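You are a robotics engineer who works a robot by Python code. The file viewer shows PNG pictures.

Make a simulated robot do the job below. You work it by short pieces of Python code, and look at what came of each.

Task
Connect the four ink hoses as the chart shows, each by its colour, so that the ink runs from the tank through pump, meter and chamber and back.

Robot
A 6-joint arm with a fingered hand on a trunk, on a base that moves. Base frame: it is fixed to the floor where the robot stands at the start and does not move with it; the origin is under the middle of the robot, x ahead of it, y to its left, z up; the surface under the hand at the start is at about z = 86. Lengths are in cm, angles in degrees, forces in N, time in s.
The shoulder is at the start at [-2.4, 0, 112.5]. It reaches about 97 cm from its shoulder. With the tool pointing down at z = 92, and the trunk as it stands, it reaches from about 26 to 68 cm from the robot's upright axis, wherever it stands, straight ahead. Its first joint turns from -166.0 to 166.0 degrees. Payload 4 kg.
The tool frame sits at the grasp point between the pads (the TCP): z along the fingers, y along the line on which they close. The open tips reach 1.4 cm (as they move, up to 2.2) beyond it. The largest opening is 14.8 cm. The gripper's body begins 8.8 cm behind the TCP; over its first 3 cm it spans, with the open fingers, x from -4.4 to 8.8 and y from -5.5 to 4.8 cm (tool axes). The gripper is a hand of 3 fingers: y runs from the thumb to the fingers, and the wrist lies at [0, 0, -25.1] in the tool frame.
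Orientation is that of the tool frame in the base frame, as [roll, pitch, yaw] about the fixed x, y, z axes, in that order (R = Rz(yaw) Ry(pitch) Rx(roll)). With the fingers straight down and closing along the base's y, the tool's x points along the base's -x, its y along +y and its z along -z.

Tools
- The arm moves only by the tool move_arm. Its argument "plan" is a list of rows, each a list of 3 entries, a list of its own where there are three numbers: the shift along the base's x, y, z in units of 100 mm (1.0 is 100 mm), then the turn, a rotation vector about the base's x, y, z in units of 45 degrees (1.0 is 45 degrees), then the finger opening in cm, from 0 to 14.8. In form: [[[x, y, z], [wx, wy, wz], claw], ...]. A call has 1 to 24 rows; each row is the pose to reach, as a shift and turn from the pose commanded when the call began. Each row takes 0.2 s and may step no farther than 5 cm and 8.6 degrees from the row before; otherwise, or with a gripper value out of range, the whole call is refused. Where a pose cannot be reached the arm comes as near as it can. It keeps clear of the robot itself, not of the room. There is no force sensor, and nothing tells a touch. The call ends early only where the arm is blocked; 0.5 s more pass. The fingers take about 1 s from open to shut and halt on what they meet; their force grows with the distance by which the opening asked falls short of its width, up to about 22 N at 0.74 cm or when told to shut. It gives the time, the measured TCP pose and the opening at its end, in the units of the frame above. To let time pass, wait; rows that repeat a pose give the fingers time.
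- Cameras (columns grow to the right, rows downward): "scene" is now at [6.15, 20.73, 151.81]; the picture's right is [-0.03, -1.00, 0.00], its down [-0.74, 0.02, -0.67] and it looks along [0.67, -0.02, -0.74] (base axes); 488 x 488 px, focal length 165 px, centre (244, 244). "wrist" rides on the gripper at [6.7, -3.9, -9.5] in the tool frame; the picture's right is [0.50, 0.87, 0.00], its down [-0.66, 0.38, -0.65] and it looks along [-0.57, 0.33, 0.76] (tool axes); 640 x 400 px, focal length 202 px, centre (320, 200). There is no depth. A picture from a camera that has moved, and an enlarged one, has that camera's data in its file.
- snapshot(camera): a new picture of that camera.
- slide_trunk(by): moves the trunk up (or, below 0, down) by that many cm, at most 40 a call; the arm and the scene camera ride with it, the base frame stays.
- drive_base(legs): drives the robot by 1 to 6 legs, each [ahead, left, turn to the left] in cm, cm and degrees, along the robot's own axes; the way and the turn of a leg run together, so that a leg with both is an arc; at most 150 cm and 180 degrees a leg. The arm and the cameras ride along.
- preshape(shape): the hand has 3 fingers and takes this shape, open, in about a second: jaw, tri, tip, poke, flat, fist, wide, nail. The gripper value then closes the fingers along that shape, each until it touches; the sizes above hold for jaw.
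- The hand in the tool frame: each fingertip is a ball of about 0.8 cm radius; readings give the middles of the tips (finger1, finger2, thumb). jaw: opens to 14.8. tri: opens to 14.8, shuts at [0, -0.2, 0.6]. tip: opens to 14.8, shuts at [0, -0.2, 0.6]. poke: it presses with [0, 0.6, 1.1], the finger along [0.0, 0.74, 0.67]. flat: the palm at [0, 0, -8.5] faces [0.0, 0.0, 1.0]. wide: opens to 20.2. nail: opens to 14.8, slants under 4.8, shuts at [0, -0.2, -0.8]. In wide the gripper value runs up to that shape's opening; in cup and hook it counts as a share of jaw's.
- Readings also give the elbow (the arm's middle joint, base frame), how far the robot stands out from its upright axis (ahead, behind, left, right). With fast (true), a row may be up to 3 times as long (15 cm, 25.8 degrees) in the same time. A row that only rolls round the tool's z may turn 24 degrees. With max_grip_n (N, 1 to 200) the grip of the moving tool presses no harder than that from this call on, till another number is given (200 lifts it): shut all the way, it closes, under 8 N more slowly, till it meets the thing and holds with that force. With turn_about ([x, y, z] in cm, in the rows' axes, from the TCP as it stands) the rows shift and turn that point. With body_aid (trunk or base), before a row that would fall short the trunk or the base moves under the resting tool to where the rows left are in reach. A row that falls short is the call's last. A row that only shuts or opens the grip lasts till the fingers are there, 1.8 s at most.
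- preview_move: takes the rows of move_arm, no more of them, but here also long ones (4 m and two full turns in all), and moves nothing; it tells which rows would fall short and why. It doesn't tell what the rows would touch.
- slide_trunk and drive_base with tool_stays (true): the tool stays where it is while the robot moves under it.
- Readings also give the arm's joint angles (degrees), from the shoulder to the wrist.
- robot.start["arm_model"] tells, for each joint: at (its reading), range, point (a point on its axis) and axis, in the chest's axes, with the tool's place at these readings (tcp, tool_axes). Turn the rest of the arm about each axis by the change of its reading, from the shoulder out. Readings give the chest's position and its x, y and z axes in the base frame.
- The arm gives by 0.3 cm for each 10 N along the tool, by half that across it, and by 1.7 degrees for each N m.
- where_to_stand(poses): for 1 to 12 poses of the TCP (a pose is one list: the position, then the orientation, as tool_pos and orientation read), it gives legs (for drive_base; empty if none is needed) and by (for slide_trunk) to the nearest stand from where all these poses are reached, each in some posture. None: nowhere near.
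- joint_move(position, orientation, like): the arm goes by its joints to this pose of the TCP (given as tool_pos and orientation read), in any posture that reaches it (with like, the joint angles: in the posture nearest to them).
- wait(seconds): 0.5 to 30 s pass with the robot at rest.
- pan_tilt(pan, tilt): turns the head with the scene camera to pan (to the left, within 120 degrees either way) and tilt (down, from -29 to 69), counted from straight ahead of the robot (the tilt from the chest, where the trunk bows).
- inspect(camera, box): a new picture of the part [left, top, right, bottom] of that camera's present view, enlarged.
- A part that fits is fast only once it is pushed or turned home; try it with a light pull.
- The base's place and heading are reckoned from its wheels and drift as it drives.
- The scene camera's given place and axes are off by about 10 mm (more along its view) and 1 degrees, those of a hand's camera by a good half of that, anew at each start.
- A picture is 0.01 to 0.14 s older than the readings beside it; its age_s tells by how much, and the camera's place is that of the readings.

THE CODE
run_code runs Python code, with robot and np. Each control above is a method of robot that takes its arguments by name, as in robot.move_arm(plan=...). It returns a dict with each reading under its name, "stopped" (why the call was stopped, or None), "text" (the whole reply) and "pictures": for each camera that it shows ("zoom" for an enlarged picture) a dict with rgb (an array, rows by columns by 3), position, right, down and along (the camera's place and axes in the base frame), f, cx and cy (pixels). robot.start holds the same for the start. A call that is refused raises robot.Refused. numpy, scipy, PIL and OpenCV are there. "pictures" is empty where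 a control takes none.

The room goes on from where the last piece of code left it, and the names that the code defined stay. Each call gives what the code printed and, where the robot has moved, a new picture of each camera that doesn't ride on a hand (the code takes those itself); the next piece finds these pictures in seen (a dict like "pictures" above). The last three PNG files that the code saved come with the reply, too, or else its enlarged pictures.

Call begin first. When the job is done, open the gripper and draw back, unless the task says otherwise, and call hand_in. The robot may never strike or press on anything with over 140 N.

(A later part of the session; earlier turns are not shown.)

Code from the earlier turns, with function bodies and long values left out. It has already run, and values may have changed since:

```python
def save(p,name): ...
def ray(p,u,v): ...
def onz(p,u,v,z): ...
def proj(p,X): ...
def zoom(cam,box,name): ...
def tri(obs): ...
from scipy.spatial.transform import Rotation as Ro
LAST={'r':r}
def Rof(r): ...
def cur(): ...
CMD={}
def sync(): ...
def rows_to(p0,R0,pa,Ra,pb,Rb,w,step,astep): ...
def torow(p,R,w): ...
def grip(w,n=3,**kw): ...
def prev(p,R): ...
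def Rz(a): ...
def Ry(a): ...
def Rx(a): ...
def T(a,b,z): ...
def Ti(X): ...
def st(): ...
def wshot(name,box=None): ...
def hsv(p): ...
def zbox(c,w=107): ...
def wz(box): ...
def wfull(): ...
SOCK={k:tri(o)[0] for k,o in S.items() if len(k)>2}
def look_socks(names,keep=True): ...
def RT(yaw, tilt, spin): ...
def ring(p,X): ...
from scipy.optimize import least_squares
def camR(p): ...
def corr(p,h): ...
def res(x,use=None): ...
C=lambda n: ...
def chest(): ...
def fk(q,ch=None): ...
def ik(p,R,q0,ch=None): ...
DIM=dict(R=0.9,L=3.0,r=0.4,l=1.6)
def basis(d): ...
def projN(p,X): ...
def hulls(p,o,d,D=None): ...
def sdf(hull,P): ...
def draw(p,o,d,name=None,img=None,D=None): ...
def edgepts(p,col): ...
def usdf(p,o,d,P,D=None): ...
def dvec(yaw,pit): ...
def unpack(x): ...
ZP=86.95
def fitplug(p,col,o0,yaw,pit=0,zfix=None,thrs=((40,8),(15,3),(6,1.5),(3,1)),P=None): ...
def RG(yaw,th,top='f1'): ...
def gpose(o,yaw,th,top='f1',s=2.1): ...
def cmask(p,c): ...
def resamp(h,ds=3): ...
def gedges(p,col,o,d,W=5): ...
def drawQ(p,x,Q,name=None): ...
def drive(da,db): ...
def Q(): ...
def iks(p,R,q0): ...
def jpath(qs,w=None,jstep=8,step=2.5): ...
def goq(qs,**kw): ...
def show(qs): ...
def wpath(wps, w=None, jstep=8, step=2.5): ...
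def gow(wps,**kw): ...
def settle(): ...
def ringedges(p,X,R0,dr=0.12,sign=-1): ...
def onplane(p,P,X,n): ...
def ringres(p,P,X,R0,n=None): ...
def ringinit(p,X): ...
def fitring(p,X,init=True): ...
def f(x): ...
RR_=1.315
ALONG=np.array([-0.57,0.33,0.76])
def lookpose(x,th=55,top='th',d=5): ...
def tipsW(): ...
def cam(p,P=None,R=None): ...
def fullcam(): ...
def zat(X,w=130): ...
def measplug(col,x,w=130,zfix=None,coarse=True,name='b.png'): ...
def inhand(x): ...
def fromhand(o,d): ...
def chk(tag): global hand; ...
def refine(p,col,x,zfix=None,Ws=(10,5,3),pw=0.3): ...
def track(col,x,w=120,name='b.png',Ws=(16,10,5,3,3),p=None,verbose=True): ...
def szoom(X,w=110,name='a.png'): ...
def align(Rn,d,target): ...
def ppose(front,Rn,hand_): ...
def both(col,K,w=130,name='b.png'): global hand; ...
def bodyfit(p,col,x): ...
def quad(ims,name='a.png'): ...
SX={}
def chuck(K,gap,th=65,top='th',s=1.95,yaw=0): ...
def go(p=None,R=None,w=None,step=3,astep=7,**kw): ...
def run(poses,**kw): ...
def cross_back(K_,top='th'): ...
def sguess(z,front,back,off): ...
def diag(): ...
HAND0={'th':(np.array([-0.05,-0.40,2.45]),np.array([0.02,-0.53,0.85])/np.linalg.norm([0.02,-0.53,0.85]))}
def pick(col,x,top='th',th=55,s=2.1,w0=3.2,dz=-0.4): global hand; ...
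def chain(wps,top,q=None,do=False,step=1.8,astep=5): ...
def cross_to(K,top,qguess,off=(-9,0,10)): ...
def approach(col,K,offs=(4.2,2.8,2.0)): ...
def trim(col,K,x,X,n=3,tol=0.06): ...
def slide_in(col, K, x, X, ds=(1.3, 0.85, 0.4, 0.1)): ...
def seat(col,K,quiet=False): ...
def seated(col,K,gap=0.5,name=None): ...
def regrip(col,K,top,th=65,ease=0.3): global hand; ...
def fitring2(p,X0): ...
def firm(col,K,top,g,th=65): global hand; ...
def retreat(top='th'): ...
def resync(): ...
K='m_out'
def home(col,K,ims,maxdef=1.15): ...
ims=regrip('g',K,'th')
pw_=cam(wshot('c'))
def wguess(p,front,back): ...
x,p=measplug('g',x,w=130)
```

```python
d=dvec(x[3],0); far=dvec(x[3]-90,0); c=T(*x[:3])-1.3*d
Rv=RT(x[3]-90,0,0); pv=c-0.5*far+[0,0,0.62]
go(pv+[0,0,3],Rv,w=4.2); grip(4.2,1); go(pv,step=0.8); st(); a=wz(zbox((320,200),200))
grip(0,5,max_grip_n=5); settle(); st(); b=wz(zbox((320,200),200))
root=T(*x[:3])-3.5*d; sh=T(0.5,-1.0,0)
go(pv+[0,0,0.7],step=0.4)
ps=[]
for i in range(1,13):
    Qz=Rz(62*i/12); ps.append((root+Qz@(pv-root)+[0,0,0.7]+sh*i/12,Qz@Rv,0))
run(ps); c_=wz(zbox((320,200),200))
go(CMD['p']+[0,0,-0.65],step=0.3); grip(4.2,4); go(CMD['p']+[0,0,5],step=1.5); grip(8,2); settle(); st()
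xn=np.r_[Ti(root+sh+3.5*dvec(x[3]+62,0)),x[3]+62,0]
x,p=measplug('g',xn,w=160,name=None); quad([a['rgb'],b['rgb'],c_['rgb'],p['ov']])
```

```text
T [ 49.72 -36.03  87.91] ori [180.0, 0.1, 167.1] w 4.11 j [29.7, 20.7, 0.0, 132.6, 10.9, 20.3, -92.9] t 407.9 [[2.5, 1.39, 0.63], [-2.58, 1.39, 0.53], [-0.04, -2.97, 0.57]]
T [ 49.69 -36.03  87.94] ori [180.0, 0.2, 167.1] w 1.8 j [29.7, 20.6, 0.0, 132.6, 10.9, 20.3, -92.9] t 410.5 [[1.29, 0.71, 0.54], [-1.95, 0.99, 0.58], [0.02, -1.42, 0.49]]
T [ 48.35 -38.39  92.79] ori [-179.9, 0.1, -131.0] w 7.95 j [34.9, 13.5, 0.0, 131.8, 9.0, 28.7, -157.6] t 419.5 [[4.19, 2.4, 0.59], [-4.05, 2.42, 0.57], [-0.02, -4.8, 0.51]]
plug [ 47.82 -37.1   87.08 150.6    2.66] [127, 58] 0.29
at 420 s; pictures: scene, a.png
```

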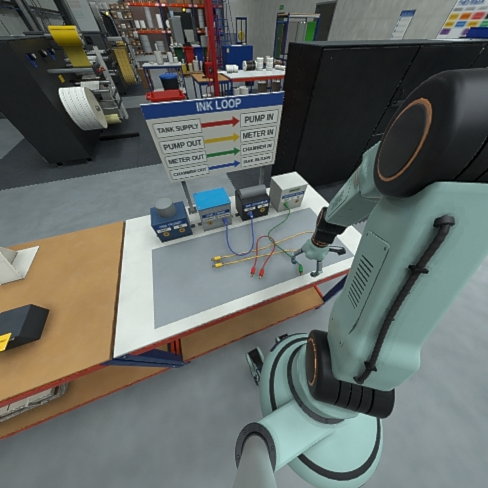

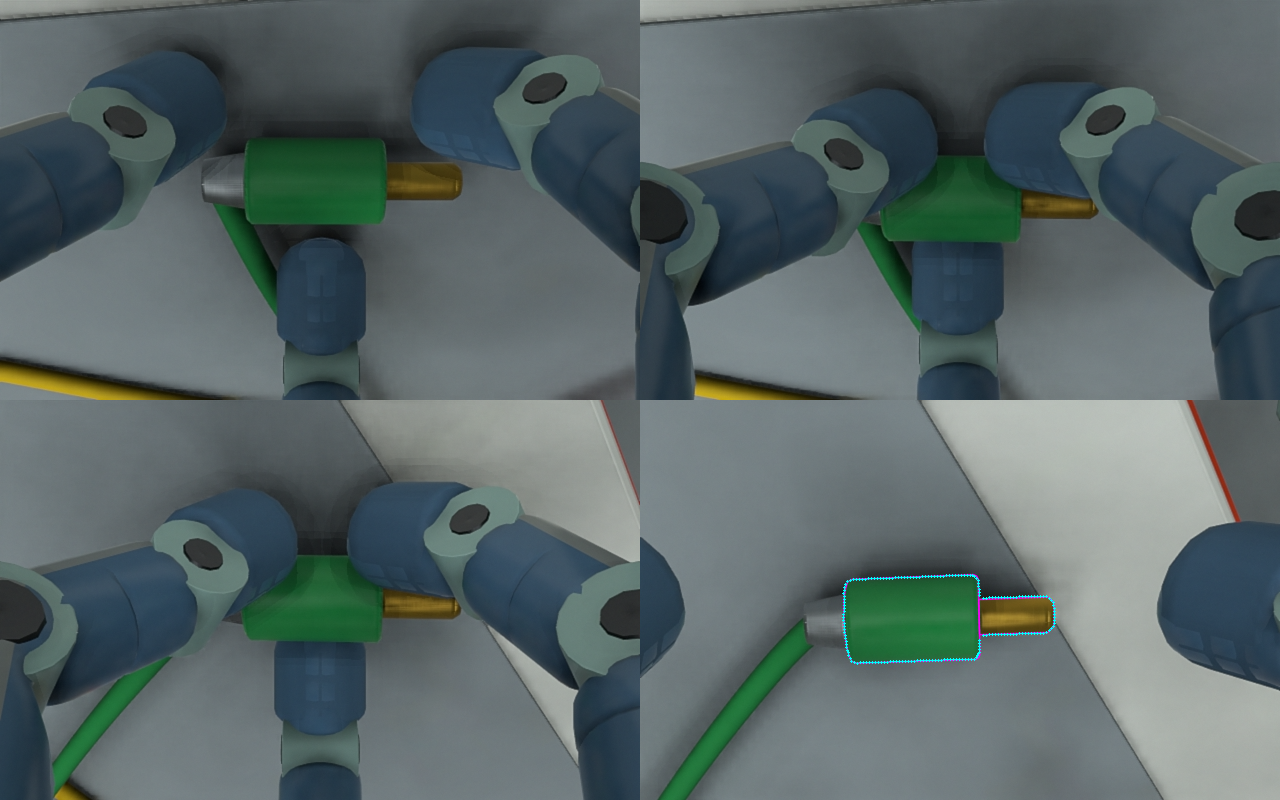

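```python
K='ch_in'
go(T(50,-38,99),w=6)
print(iks(*gpose(T(*x[:3]),x[3],55,'f1'),[35,55,0,80,5,90,-115]))
# upright turn to the grip's yaw, then tilt
Rup=RG(x[3],0,'f1'); print(Ro.from_matrix(Rup@CMD['R'].T).as_rotvec(degrees=True))
go(T(50,-38,99),Rup); st()
chain([((49,-38,95),x[3],50)],'f1',do=True,step=3,astep=7)
AL=ALONG
go(*lookpose(x,top='f1',d=4.5)); settle(); st()
x,p=measplug('g',x,w=140); wshot('c')
q=chain([((50,-38,100),145,52),((56,-38,110),120,52),((63,-36,112),90,52),((70,-35,110),55,52),((74,-35,105),25,55),((78,-35.5,99),0,58),((87,-35.5,91.5),0,60),((87,-35.5,91.5),0,65)],'f1')
```

```text
(array([  31.57,   52.86,    0.  ,   84.7 ,    2.12,   91.  , -123.31]), 0.0, [])
[  0.     0.   -26.35]
T [ 50.11 -38.02  98.96] ori [-179.9, 0.2, -157.5] w 5.86 j [33.4, 6.7, 0.0, 126.8, 6.4, 40.2, -126.7] t 421.9 [[3.33, 1.85, 0.62], [-3.27, 1.95, 0.62], [0.01, -3.83, 0.64]]
(49, -38, 95) 150.60392895380352 50 [  32.45   42.41    0.     86.81    1.81   94.38 -123.65] maxstep 7.2 set()
T [ 49.13 -41.76  91.37] ori [144.7, -45.3, -142.3] w 5.83 j [35.0, 51.2, 0.0, 81.9, -0.5, 95.5, -125.5] t 425.4 [[3.33, 1.85, 0.62], [-3.27, 1.95, 0.62], [0.01, -3.83, 0.64]]
plug [ 47.82 -37.12  86.84 149.81   1.26] [116, 42] 0.19
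(50, -38, 100) 145 52 [  34.34   40.26    0.     82.69    4.85  102.88 -120.64] maxstep 1.9 set()
(56, -38, 110) 120 52 [  40.64   37.92    0.     69.86   22.16  115.93 -100.37] maxstep 3.5 {5}
(63, -36, 112) 90 52 [ 43.91  33.08   0.    75.75  41.41 104.42 -77.59] maxstep 4.2 {5}
(70, -35, 110) 55 52 [ 43.68  23.62   0.    95.91  59.31  76.33 -63.84] maxstep 4.4 set()
(74, -35, 105) 25 55 [ 38.24  18.63   0.   116.26  88.67  49.7  -70.07] maxstep 5.7 set()
(78, -35.5, 99) 0 58 [ 25.95  23.18   0.   124.58 142.12  37.61 -98.66] maxstep 10.4 set()
(87, -35.5, 91.5) 0 60 [  21.32   40.53    0.    107.54  149.93   38.38 -103.09] maxstep 2.8 set()
(87, -35.5, 91.5) 0 65 [  21.65   42.36    0.    109.02  153.16   46.2  -106.66] maxstep 7.8 set()
at 425 s; pictures: scene, b.png, c.png
```

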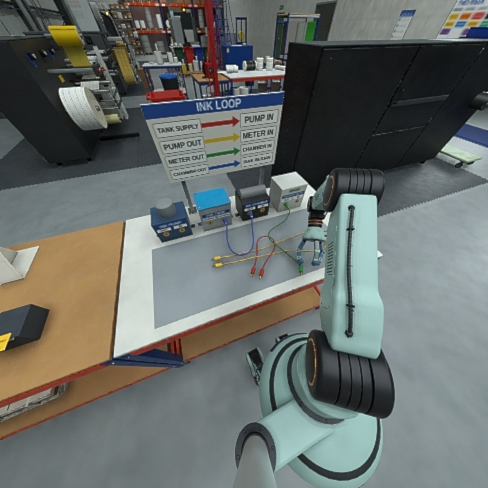

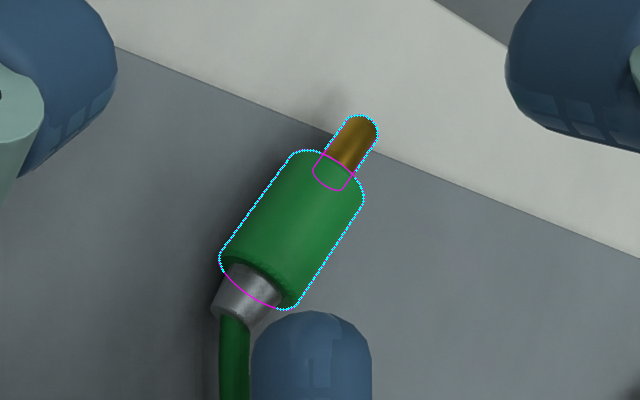

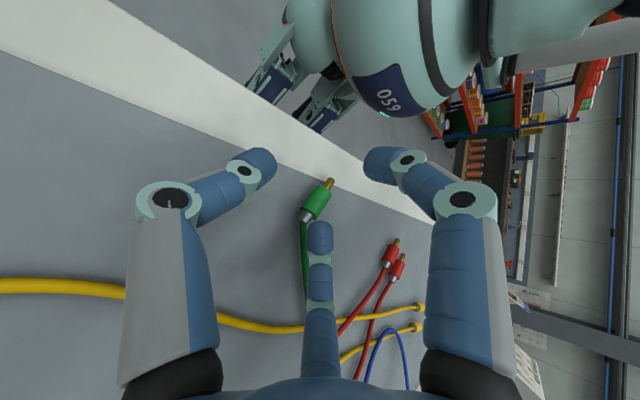

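```python
diag()
pick('g',x,top='f1',dz=-0.25)
```

```text
read-cmd [ 0.02 -0.    0.05] rot [-0.19  0.07 -0.03] cam-cmdcam [-0.14 -0.05 -0.09] [-0.17  0.06 -0.03] fk [0.   0.08 0.05]
T [ 49.44 -38.18  88.23] ori [145.0, -45.8, -143.3] w 3.19 j [31.7, 53.1, 0.0, 84.3, 2.3, 91.3, -122.4] t 428.8 [[2.13, 1.23, 0.61], [-1.93, 1.25, 0.6], [-0.07, -2.21, 0.53]]
T [ 49.59 -38.12  87.98] ori [144.6, -45.7, -143.0] w 1.7 j [31.7, 53.4, 0.0, 84.2, 2.4, 91.3, -122.6] t 430.8 [[0.97, 0.44, 0.59], [-1.38, 0.99, 0.61], [0.01, -1.75, 0.49]]
T [ 49.63 -38.12  89.47] ori [144.6, -45.3, -143.0] w 1.71 j [31.8, 51.4, 0.0, 85.1, 2.5, 92.1, -122.9] t 432.9 [[0.58, 0.3, 0.42], [-1.28, 0.9, 0.45], [0.04, -1.7, 0.52]]
plug [ 47.75 -37.05  87.78 151.14  -9.66] [69, 47] 0.39
hand (array([-0.13, -0.05,  2.69]), array([0.38, 0.19, 0.9 ]))
at 433 s; pictures: scene, b.png
```

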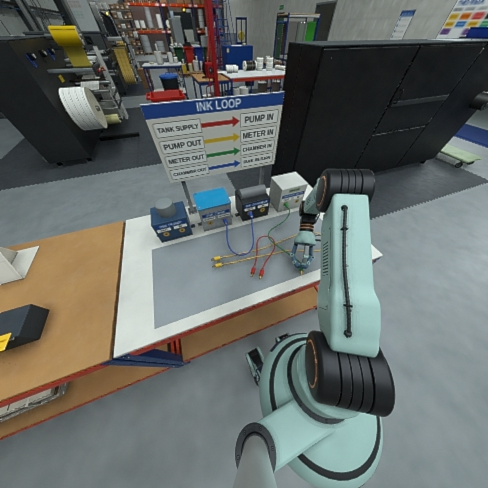

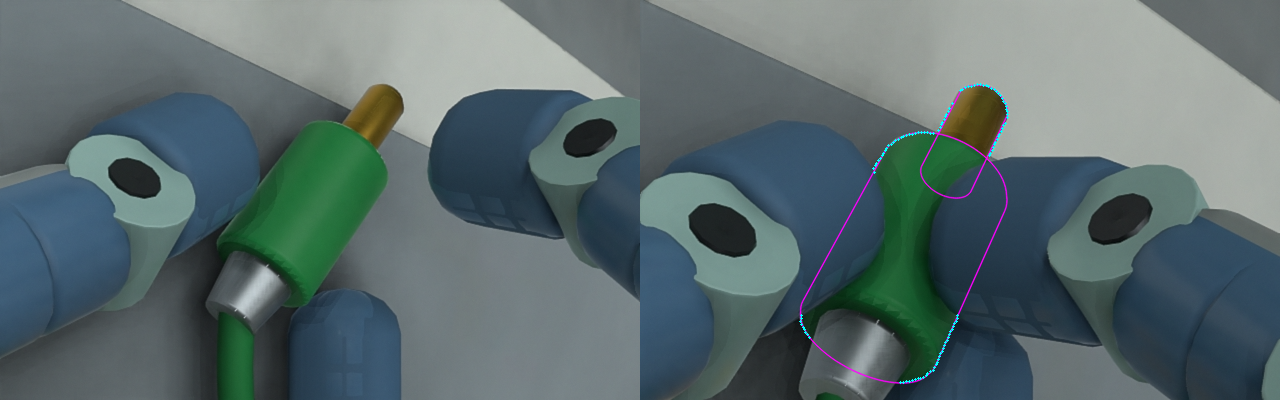

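```python
def putback(dz=1.55):
    go(CMD['p']+[0,0,-dz],step=0.5); grip(3.2,4); go(CMD['p']+[0,0,4],step=1.5)
putback(1.45)
go(*lookpose(x,top='f1',d=4.5),w=6); settle()
x,p=measplug('g',x,w=140,name='c.png')
pick('g',x,top='f1',dz=-0.45)
```

```text
plug [ 47.74 -37.24  86.89 151.45   1.17] [116, 44] 0.18
T [ 49.5  -38.48  88.26] ori [145.0, -45.9, -141.8] w 3.1 j [31.4, 53.4, 0.0, 83.9, 1.2, 91.5, -123.0] t 441.2 [[1.99, 1.18, 0.62], [-1.95, 1.37, 0.59], [-0.03, -2.05, 0.47]]
T [ 49.55 -38.39  88.05] ori [145.2, -45.8, -141.6] w 1.61 j [31.3, 53.5, 0.0, 83.8, 1.1, 91.3, -123.1] t 443.0 [[0.95, 0.49, 0.51], [-1.3, 1.03, 0.61], [-0.02, -1.69, 0.57]]
T [ 49.53 -38.16  89.47] ori [144.6, -45.4, -141.4] w 1.6 j [31.4, 51.5, 0.0, 85.1, 1.6, 91.9, -123.5] t 445.6 [[0.71, 0.34, 0.56], [-1.34, 0.89, 0.61], [-0.02, -1.68, 0.5]]
plug [ 47.55 -37.07  87.71 151.53  -7.4 ] [49, 18] 0.59
hand (array([-0.01,  0.05,  2.77]), array([0.4 , 0.23, 0.89]))
at 446 s; pictures: scene, c.png, b.png
```

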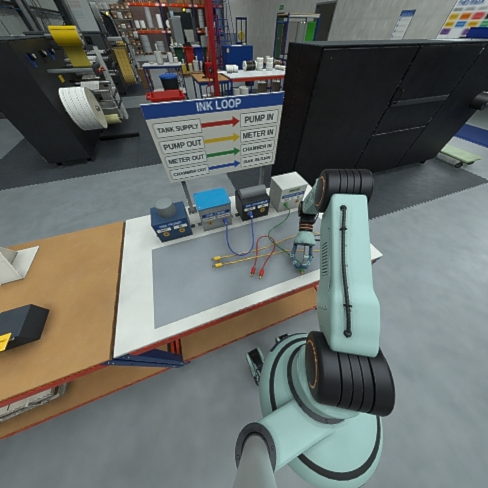

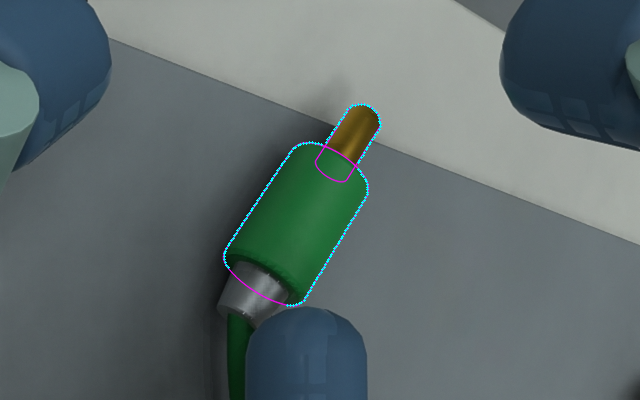

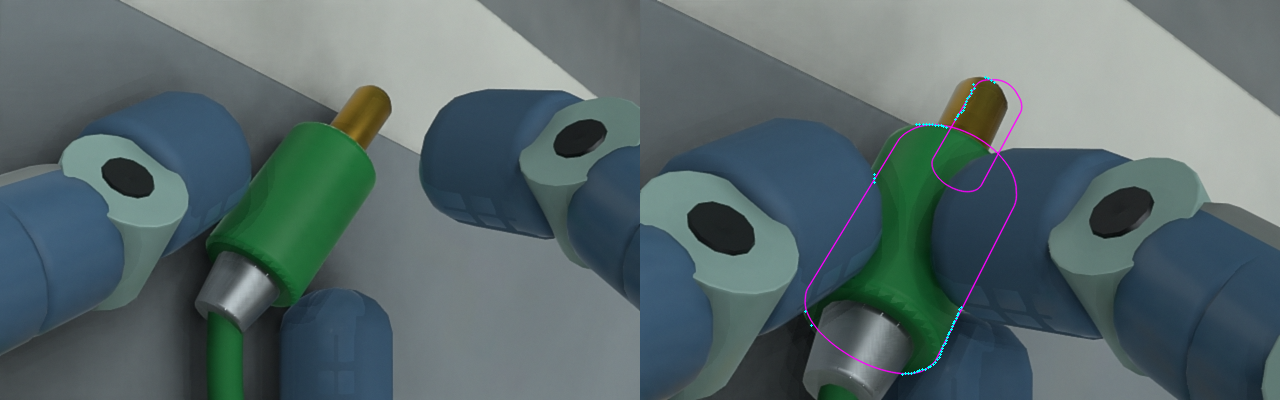

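```python
HAND0['f1']=(np.array([-0.1,-0.03,2.68]),np.array([0.39,0.2,0.9])/np.linalg.norm([0.39,0.2,0.9]))
x1,p1=track('g',fromhand(*HAND0['f1']),name=None); hand=inhand(x1); print(hand)
LAST['r']=robot.wait(seconds=8)
x1,p2=track('g',fromhand(*hand),name=None); hand=inhand(x1); print(hand); st()
quad([p1['ov'],p2['ov']])
```

```text
plug [ 47.56 -37.18  87.63 152.94 -10.36] [71, 45] 0.4
(array([-0.06, -0.07,  2.77]), array([0.37, 0.19, 0.91]))
plug [ 47.56 -37.22  87.64 153.62 -10.9 ] [69, 46] 0.39
(array([-0.05, -0.1 ,  2.75]), array([0.37, 0.17, 0.91]))
T [ 49.53 -38.16  89.46] ori [144.6, -45.4, -141.4] w 1.63 j [31.4, 51.6, 0.0, 85.1, 1.6, 91.9, -123.5] t 453.6 [[0.71, 0.34, 0.56], [-1.34, 0.89, 0.61], [-0.02, -1.68, 0.5]]
at 454 s; pictures: scene, a.png
```

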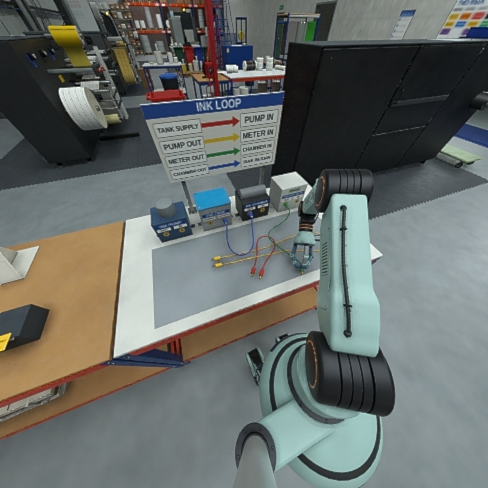

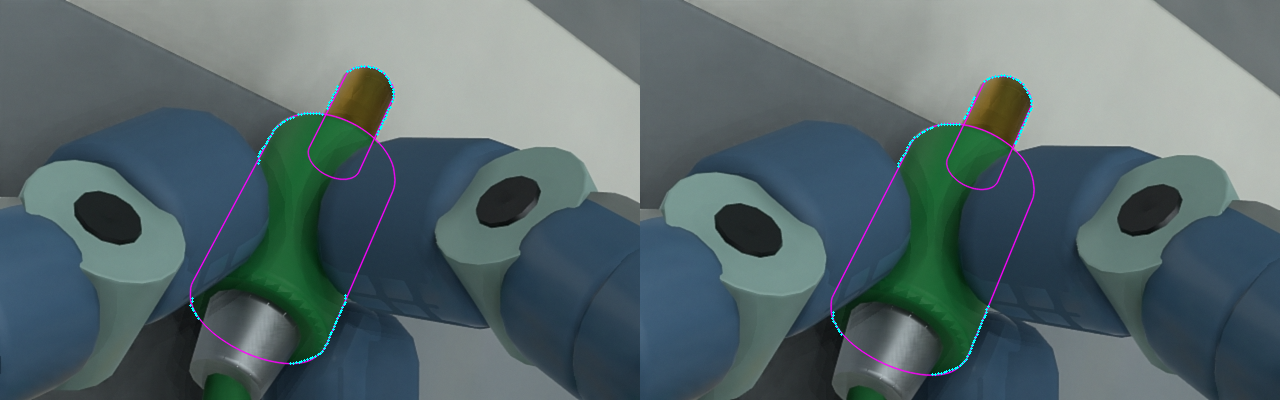

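```python
chain([((49,-38,99),148,48),((54,-38,108),122,44),((61,-36,111),90,48),((69,-34,110),55,52)],'f1',do=True,step=1.6,astep=4); st()
x1,p2=track('g',fromhand(*hand),name=None); hand=inhand(x1); print(hand)
szoom(T(70,-42,90),110,name='c.png')
q=chain([((74,-35,106),25,57),((78,-35.5,100),2,64)],'f1',do=True,step=1.5,astep=3); st()
pt,Rt=ppose(SOCK[K]+T(-5,0,0),RG(0,64,'f1'),hand); print(iks(pt,Rt,Q()),iks(*ppose(SOCK[K],RG(0,64,'f1'),hand),Q()))
go(pt,Rt,step=1.5,astep=3); settle(); st()
x,X,n=both('g',K); szoom(T(70,-42,90),110)
```

```text
(49, -38, 99) 148 48 [  33.74   37.2     0.     87.98    3.03   96.56 -122.6 ] maxstep 2.3 set()
(54, -38, 108) 122 44 [  40.38   31.64    0.     80.2    17.72  104.84 -104.37] maxstep 3.0 set()
(61, -36, 111) 90 48 [ 44.38  29.3    0.    81.86  38.16  99.91 -80.03] maxstep 2.8 set()
(69, -34, 110) 55 52 [ 43.57  21.68   0.    99.07  59.62  75.63 -64.86] maxstep 3.1 set()
T [ 67.88 -35.63 111.21] ori [147.1, -43.0, 120.4] w 1.55 j [43.5, 21.7, 0.0, 99.0, 59.7, 75.6, -65.1] t 460.9 [[0.85, 0.29, 0.42], [-1.34, 0.89, 0.61], [-0.02, -1.68, 0.5]]
plug [ 69.01 -33.85 109.42  56.08 -14.7 ] [55, 29] 0.52
(array([-0.02, -0.1 ,  2.71]), array([0.35, 0.18, 0.92]))
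(74, -35, 106) 25 57 [ 38.88  18.     0.   116.68  90.02  51.46 -71.06] maxstep 3.7 set()
(78, -35.5, 100) 2 64 [  27.78   24.32    0.    126.3   142.24   46.68 -101.57] maxstep 6.2 set()
T [ 75.9  -35.51 101.24] ori [134.2, -51.2, 77.1] w 1.55 j [27.6, 24.6, 0.0, 126.1, 142.4, 46.9, -101.7] t 466.0 [[0.85, 0.29, 0.42], [-1.34, 0.89, 0.61], [-0.02, -1.68, 0.5]]
(array([  24.08,   39.82,    0.  ,  119.54,  154.7 ,   55.32, -110.58]), 0.0, []) (array([  21.8 ,   42.55,    0.  ,  110.33,  155.31,   49.05, -108.18]), 0.0, [])
T [ 79.42 -35.95  92.82] ori [130.8, -52.7, 76.6] w 1.53 j [24.1, 40.0, 0.0, 119.2, 154.6, 55.1, -110.5] t 468.4 [[0.62, 0.31, 0.36], [-1.34, 0.89, 0.61], [0.05, -1.74, 0.55]]
plug [ 81.83 -35.86  91.42  -0.07  -2.37] [60, 46] 0.39
ring [ 86.88 -35.87  91.3 ] 120 0.34 tip-ring [-3.48  0.01  0.06] hand [-0.19 -0.12  2.82] [0.32 0.16 0.93]
at 468 s; pictures: scene, c.png, b.png, a.png
```

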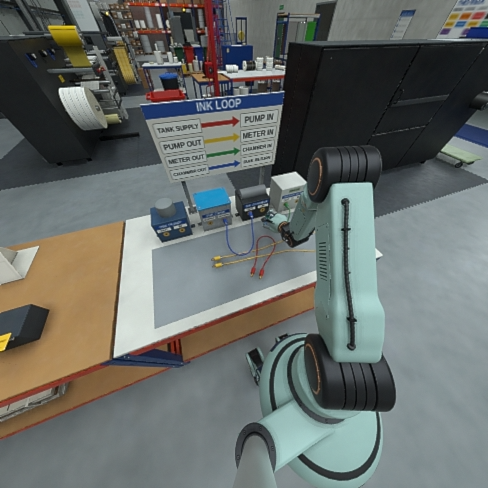

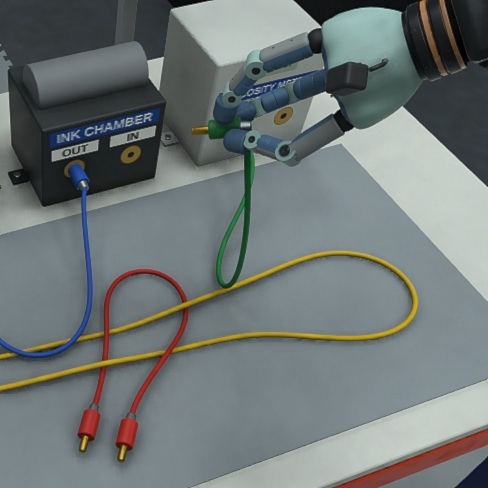

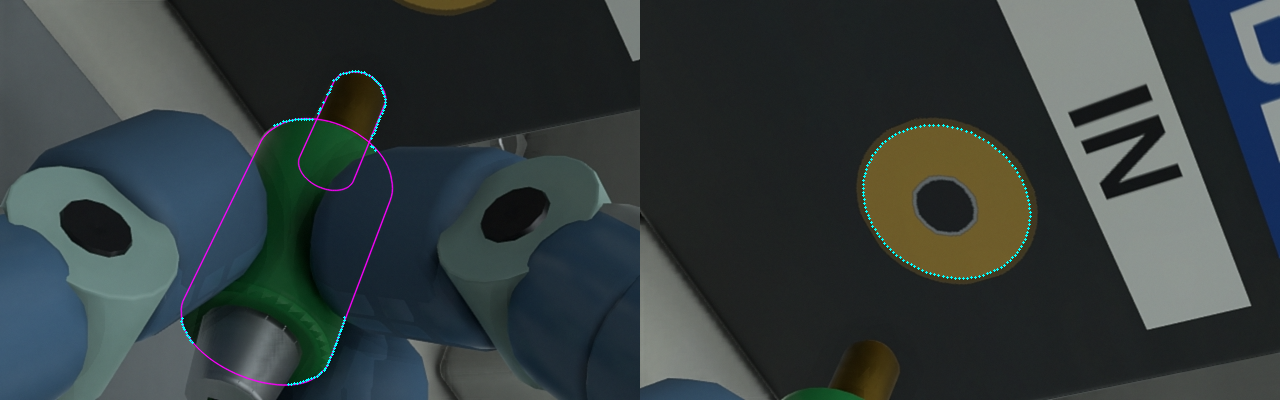

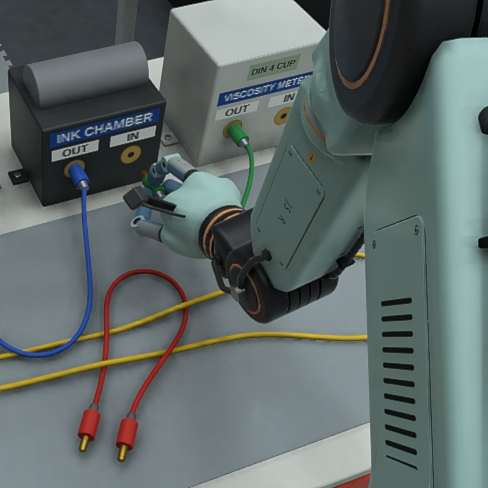

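```python
SOCK[K]=X
x,X=approach('g',K,offs=(2.9,2.05))
x,X=trim('g',K,x,X)
e=Ti(T(*x[:3])+DIM['l']*dvec(*x[3:5])-X); assert np.hypot(e[1],e[2])<0.12
slide_in('g',K,x,X)
```

```text
plug [ 83.96 -35.85  91.31  -0.08  -0.36] [70, 39] 0.4
ring [ 86.88 -36.02  91.29] 108 0.32 tip-ring [-1.35  0.17  0.01] hand [-0.18 -0.14  2.8 ] [0.31 0.16 0.94]
plug [ 84.86 -36.03  91.26   0.61   0.14] [72, 46] 0.43
ring [ 86.88 -36.    91.21] 115 0.34 tip-ring [-0.45 -0.02  0.05] hand [-0.2  -0.14  2.83] [0.32 0.15 0.94]
T [ 82.35 -35.96  92.62] ori [126.8, -54.0, 79.9] w 1.53 j [22.8, 43.2, 0.0, 114.0, 156.2, 55.8, -110.5] t 470.9 [[0.62, 0.31, 0.36], [-1.34, 0.89, 0.61], [0.05, -1.74, 0.55]]
front-ring [-1.27 -0.02  0.  ] slip [ 0.01  0.02 -0.06] ringshift [-0.01  0.01 -0.02] 64 79 tcp err [0.06 0.04 0.03] w 1.53
front-ring [-1.1  -0.02  0.02] slip [-0.06 -0.01 -0.09] ringshift [ 0.2  -0.02 -0.06] 60 74 tcp err [-0.03  0.09  0.16] w 1.47
front-ring [-0.66  0.04 -0.16] slip [-0.16  0.08 -0.37] ringshift [ 0.1   0.   -0.16] 12 69 tcp err [0.1  0.13 0.22] w 1.25
front-ring [-0.65 -0.01 -0.53] slip [-0.37 -0.03 -0.81] ringshift [ 0.19 -0.06 -0.24] 37 47 tcp err [0.08 0.08 0.25] w 0.0
at 476 s; pictures: scene, b.png, a.png
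```

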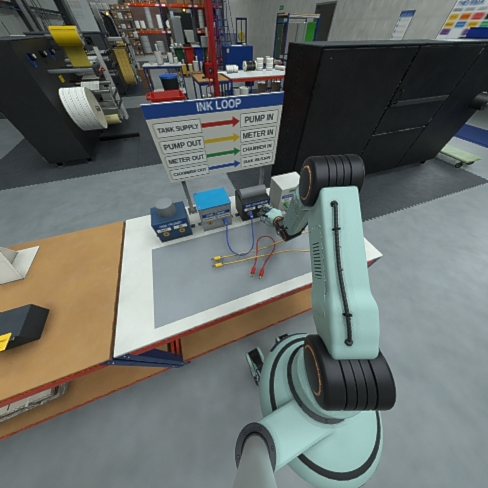

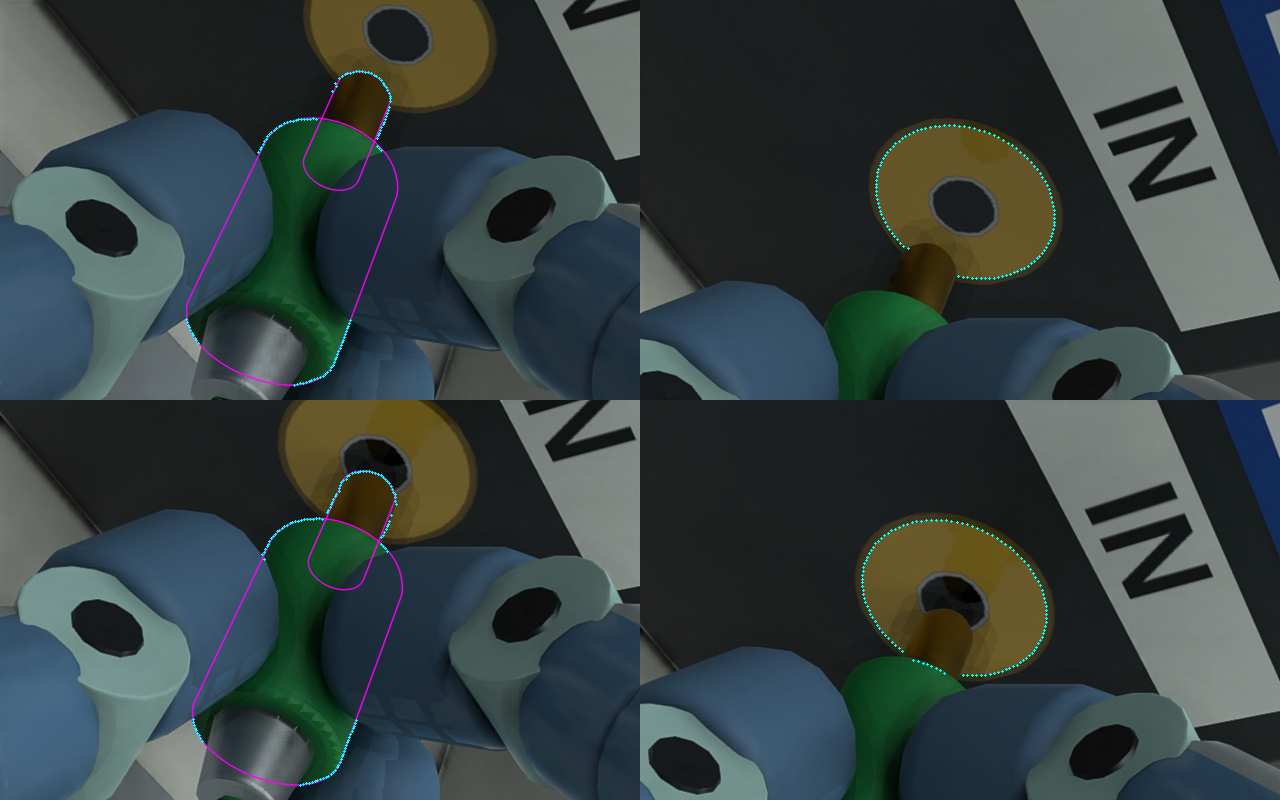

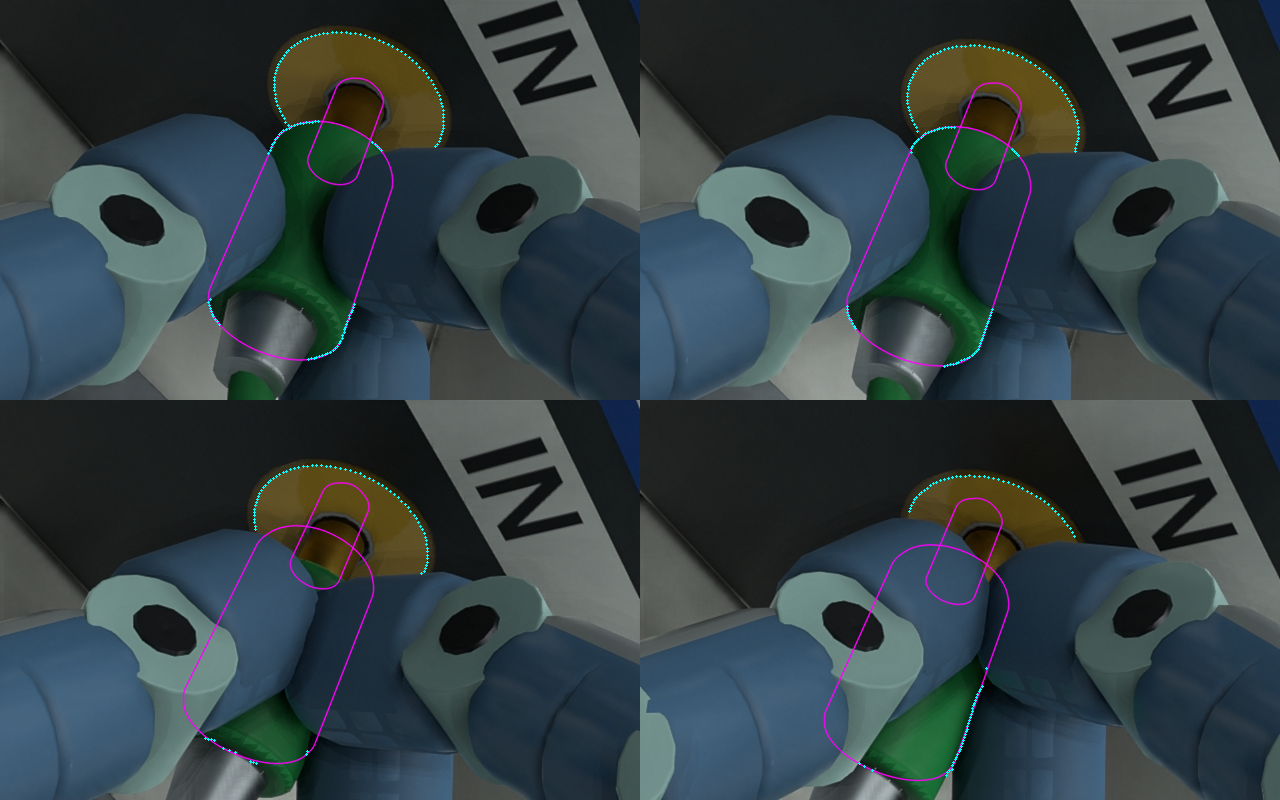

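```python
st(); a=wz(zbox((320,190),200))
go(CMD['p']+T(-0.3,0,0.9),step=0.3); settle(); b=wz(zbox((320,190),200))
grip(3.6,4); settle(); c=wz(zbox((320,190),200)); st()
quad([a['rgb'],b['rgb'],c['rgb']]); szoom(SOCK[K]+T(-4,0,0),50,name='c.png')
```

```text
T [ 84.29 -35.93  92.73] ori [126.7, -54.1, 80.1] w 0.0 j [22.0, 44.1, 0.0, 110.5, 156.3, 53.4, -109.5] t 476.0 [[0.41, 0.34, 0.7], [-0.97, 0.93, 0.69], [0.02, -1.05, 0.7]]
T [ 83.91 -36.02  93.53] ori [126.7, -54.1, 79.9] w 3.48 j [22.3, 42.8, 0.0, 111.5, 155.9, 53.1, -109.3] t 479.8 [[2.17, 1.29, 0.61], [-2.22, 1.27, 0.54], [0.0, -2.63, 0.62]]
at 480 s; pictures: scene, a.png, c.png
```

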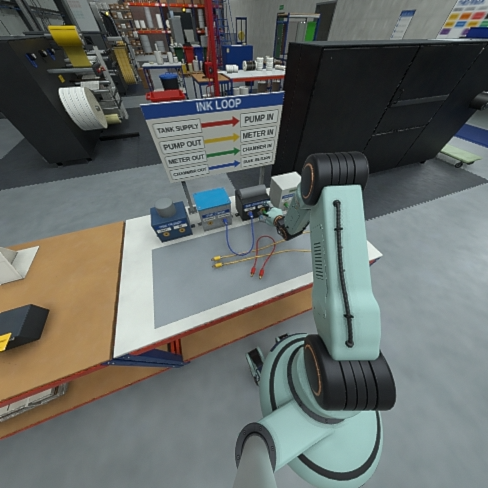

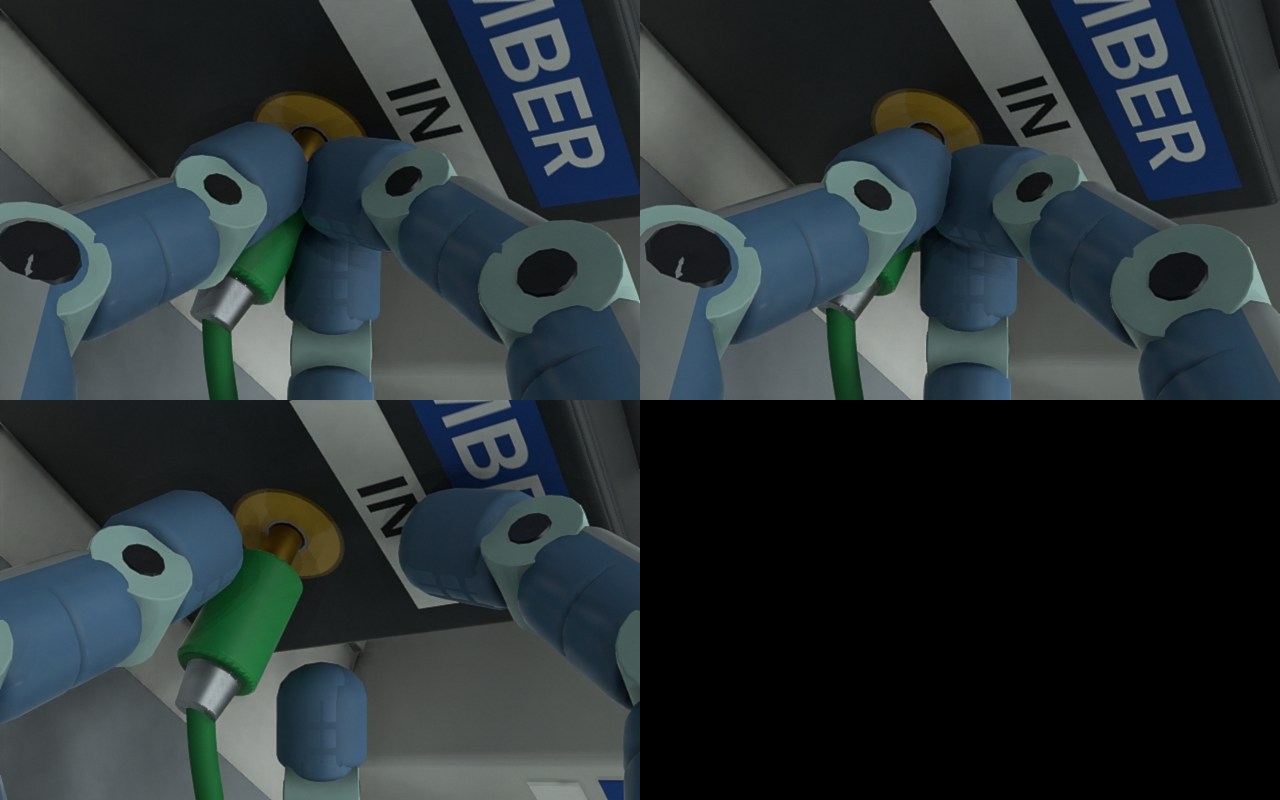

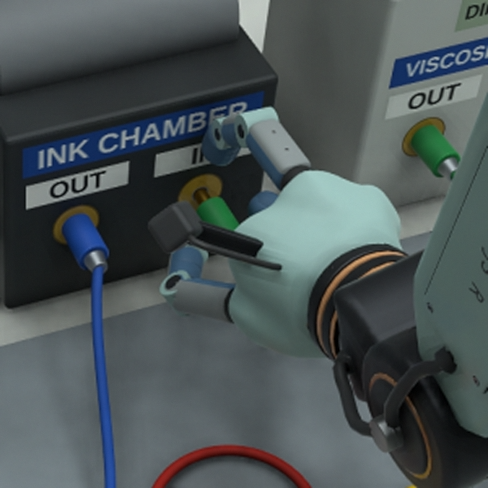

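```python
go(CMD['p']+T(-1.0,0,-1.2),w=4.2,step=0.5); settle()
p=zat(SOCK[K]+T(-2,0,-0.3),140); X,P,e=fitring2(p,SOCK[K]); print(Ti(X),len(P),e)
def hangfit(p,col,X,g0=1.1):
    best=None
    for pit in (0,6,12,18):
        for g in (g0-0.3,g0,g0+0.3):
            x0=np.r_[Ti(X-g*dvec(0,pit)),0,pit]; x,Q_=bodyfit(p,col,x0)
            h=hulls(p,T(*x[:3]),dvec(*x[3:5])); n=(np.abs(sdf(h[0],Q_))<0.7).sum() if len(Q_) else 0
            if best is None or n>best[0]: best=(n,x,Q_)
    n,x,Q_=best; x,Q_=bodyfit(p,col,x); return x,Q_
x,Q_=hangfit(p,'g',X); drawQ(p,x,[Q_,P],'b.png'); d=dvec(*x[3:5]); t=Ti(X-T(*x[:3]))[0]/Ti(d)[0]
print(x,len(Q_),'gap',t,'axis at face',Ti(T(*x[:3])+t*d-X))
```

```text
[ 86.94 -35.92  91.12] 92 0.23822042782016384
[ 85.75 -35.96  90.99   0.2    3.82] 142 gap 1.1933741889836376 axis at face [ 0.   -0.03 -0.05]
at 481 s; pictures: scene, b.png
```

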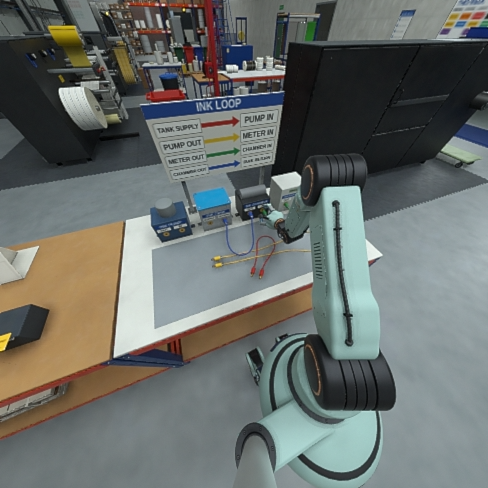

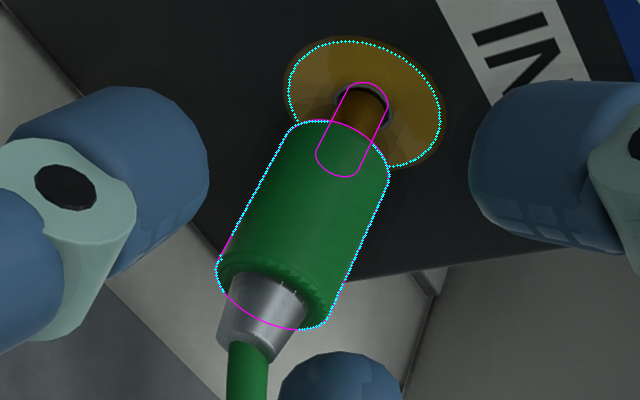

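```python
SOCK[K]=X
pc,Rc=chuck(K,1.19,65,'f1'); print(iks(pc,Rc,Q()))
go(pc+T(0,0,-0.05),Rc,w=3.4,step=0.5,astep=2)
grip(0,4,max_grip_n=6); settle(); st()
hand=inhand(np.r_[Ti(SOCK[K])+[-1.19,0,0],0,0]); SX['slip']=np.zeros(3); ims=[seat('g',K)]
grip(0,3,max_grip_n=20); settle(); st(); ims.append(seat('g',K))
if np.abs(SX['shift'][1:]).max()<0.35: go(CMD['p']-T(0,SX['shift'][1],SX['shift'][2]))
for i in range(2):
    go(CMD['p']+T(0.35,0,0)); settle(); ims.append(seat('g',K))
quad(ims)
```

```text
(array([  22.68,   43.29,    0.  ,  110.81,  152.99,   48.84, -107.76]), 0.0, [])
T [ 83.3  -35.96  91.52] ori [132.9, -51.5, 75.9] w 1.34 j [22.5, 43.2, 0.0, 110.9, 153.3, 48.7, -108.1] t 484.7 [[1.42, 0.78, 0.63], [-1.47, 0.96, 0.56], [0.01, -1.39, 0.57]]
front-ring [-1.23 -0.05 -0.14] slip [-0.02 -0.05 -0.14] ringshift [ 0.02 -0.    0.  ] 99 70 tcp err [ 0.04 -0.04  0.2 ] w 1.34
T [ 83.36 -35.92  91.54] ori [132.5, -51.7, 76.2] w 1.31 j [22.6, 43.3, 0.0, 110.9, 153.4, 49.1, -108.2] t 486.2 [[1.42, 0.78, 0.63], [-1.27, 0.94, 0.55], [-0.02, -1.23, 0.61]]
front-ring [-1.2  -0.07 -0.07] slip [-0.05 -0.07 -0.16] ringshift [-0.04  0.   -0.09] 89 69 tcp err [0.1  0.   0.22] w 1.31
front-ring [-1.09 -0.07 -0.05] slip [-0.06 -0.07 -0.19] ringshift [ 0.19 -0.   -0.05] 89 67 tcp err [-0.15  0.12  0.36] w 1.33
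front-ring [-0.74 -0.05 -0.01] slip [-0.07 -0.07 -0.21] ringshift [ 0.18 -0.02 -0.1 ] 88 58 tcp err [-0.11 -0.12  0.21] w 1.33
at 489 s; pictures: scene, a.png
```

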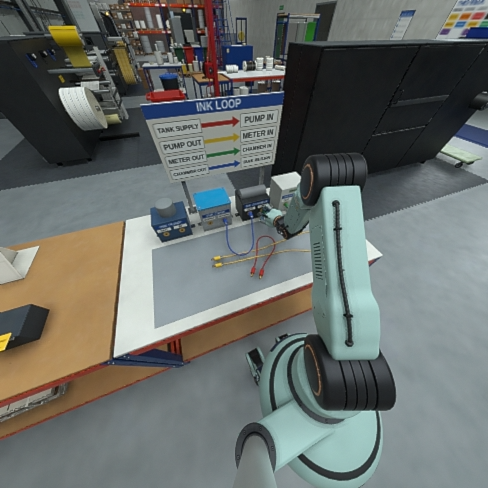

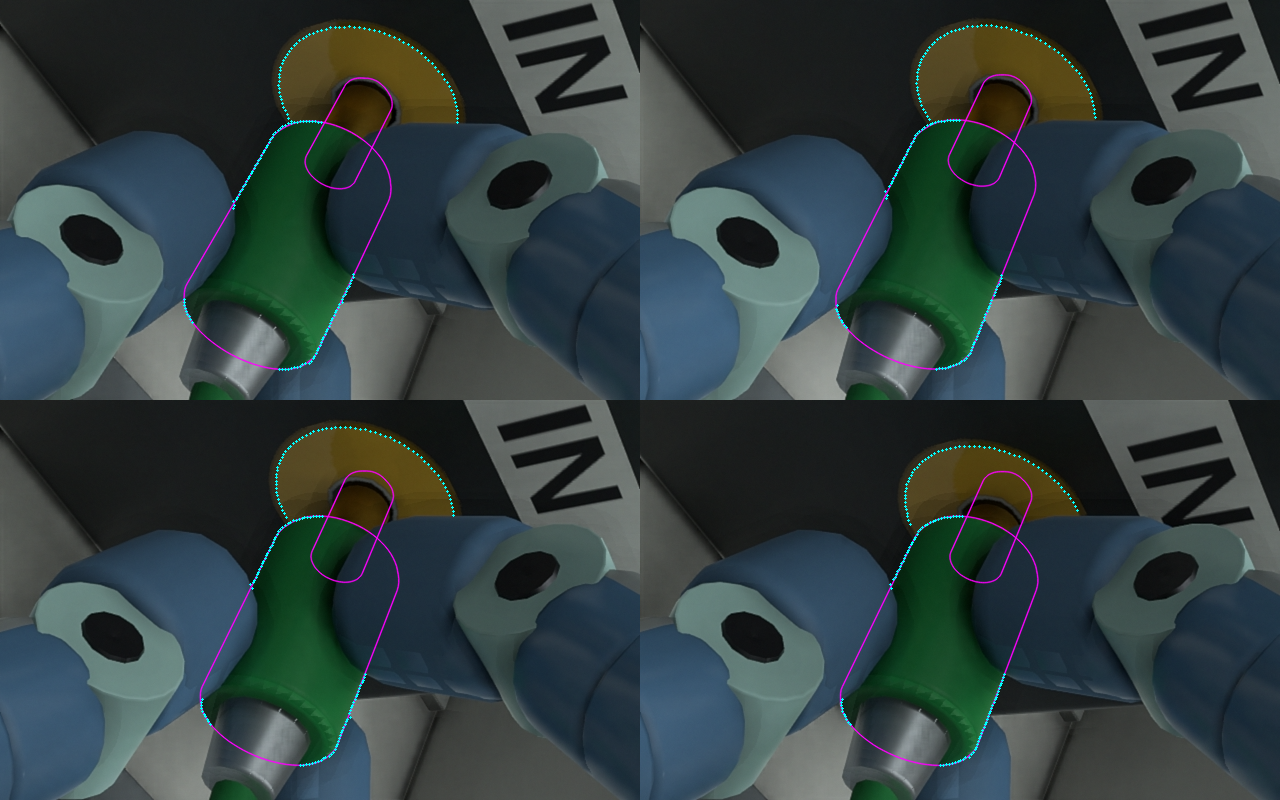

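```python
go(CMD['p']+T(0,0,0.1))
home('g',K,[])
```

```text
front-ring [-0.57 -0.03  0.03] slip [-0.11 -0.09 -0.25] ringshift [ 0.57 -0.07 -0.09] 89 53 tcp err [-0.52  0.06  0.17] w 1.34
front-ring [-0.53 -0.02  0.05] slip [-0.14 -0.07 -0.25] ringshift [ 0.69 -0.06 -0.1 ] 86 52 tcp err [-0.6   0.04  0.26] w 1.4
front-ring [-0.47 -0.01  0.06] slip [-0.17 -0.07 -0.25] ringshift [ 0.8  -0.07 -0.12] 84 51 tcp err [-0.83 -0.01  0.35] w 1.41
front-ring [-0.02 -0.02  0.01] slip [-0.14 -0.09 -0.25] ringshift [ 0.59 -0.08 -0.07] 74 46 tcp err [-0.56  0.04  0.24] w 1.41
clicked True
pull:
front-ring [ 0.04 -0.05 -0.05] slip [-0.03 -0.1  -0.24] ringshift [-0.35 -0.05  0.01] 76 45 tcp err [0.39 0.05 0.34] w 1.34
FREE front-ring [-0.17  0.08  0.09] ang [-1.17 -0.32] ringshift [-0.01 -0.13  0.03] 134 53
at 498 s; pictures: scene, a.png
```

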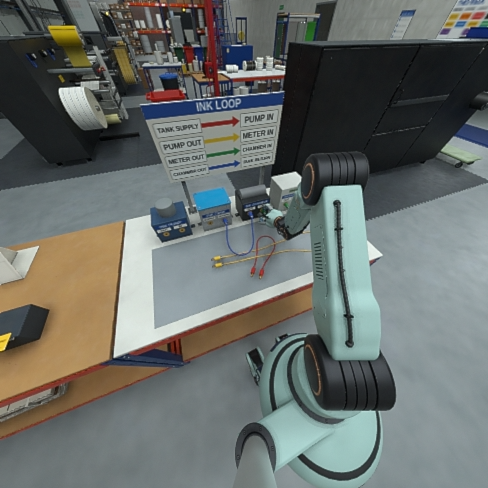

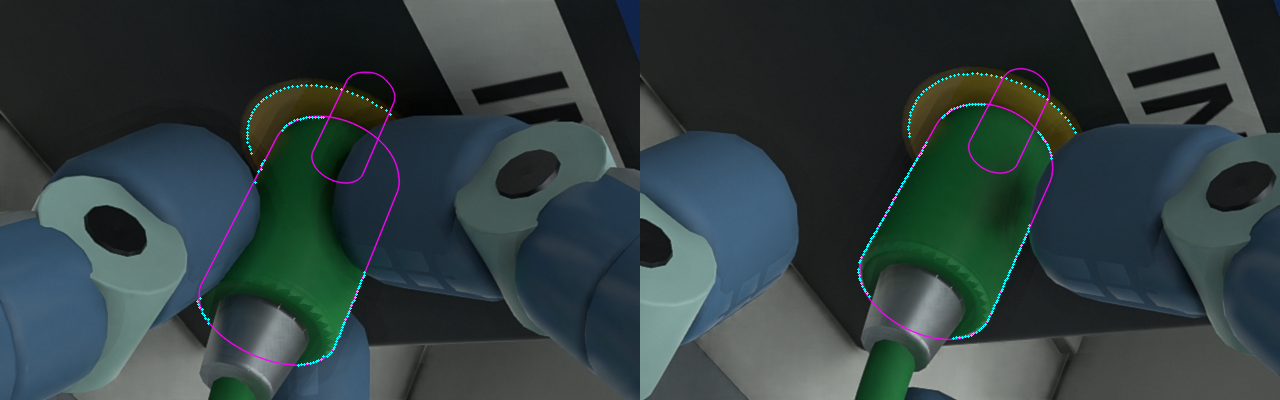

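```python
def gapcheck(col,K,w=120):
    p=zat(SOCK[K]+T(-1.2,0,0),w); X,P,e=fitring2(p,SOCK[K])
    X,P,e=fitring2(p,X); g=0.0
    for W in (14,8,4,3):
        Q_=gedges(p,col,X+T(-g,0,0),T(1,0,0),W)[0]
        def f(y):
            Xr=X+y[1:4]; return np.r_[sdf(hulls(p,Xr+T(-y[0],0,0),dvec(y[4],y[5]))[0],Q_),ringres(p,P,Xr,RR_),y[4:6]*2]
        s=least_squares(f,[g,0,0,0,0,0],loss='cauchy',f_scale=max(.7,W/4),x_scale=[.1,.1,.1,.1,2,2]); g=s.x[0]; X=X+s.x[1:4]
    print(K,'gap %.3f'%g,'n',len(Q_),len(P),'res %.2f'%np.median(np.abs(s.fun)),'ang',s.x[4:6],Ti(X)); return drawQ(p,np.r_[Ti(X)+[-g,0,0],s.x[4:6]],[Q_,P])
go(CMD['p']+T(-1.5,0,0.7),RG(0,58,'f1'),step=0.8,astep=3); go(CMD['p']+T(-0.8,1.0,1.0),w=6); settle()
a=gapcheck('g',K); quad([a,wfull()['rgb']])
```

```text
ch_in gap 0.038 n 142 79 res 0.26 ang [-1.01 -0.2 ] [ 86.8  -35.99  91.35]
at 500 s; pictures: scene, a.png
```

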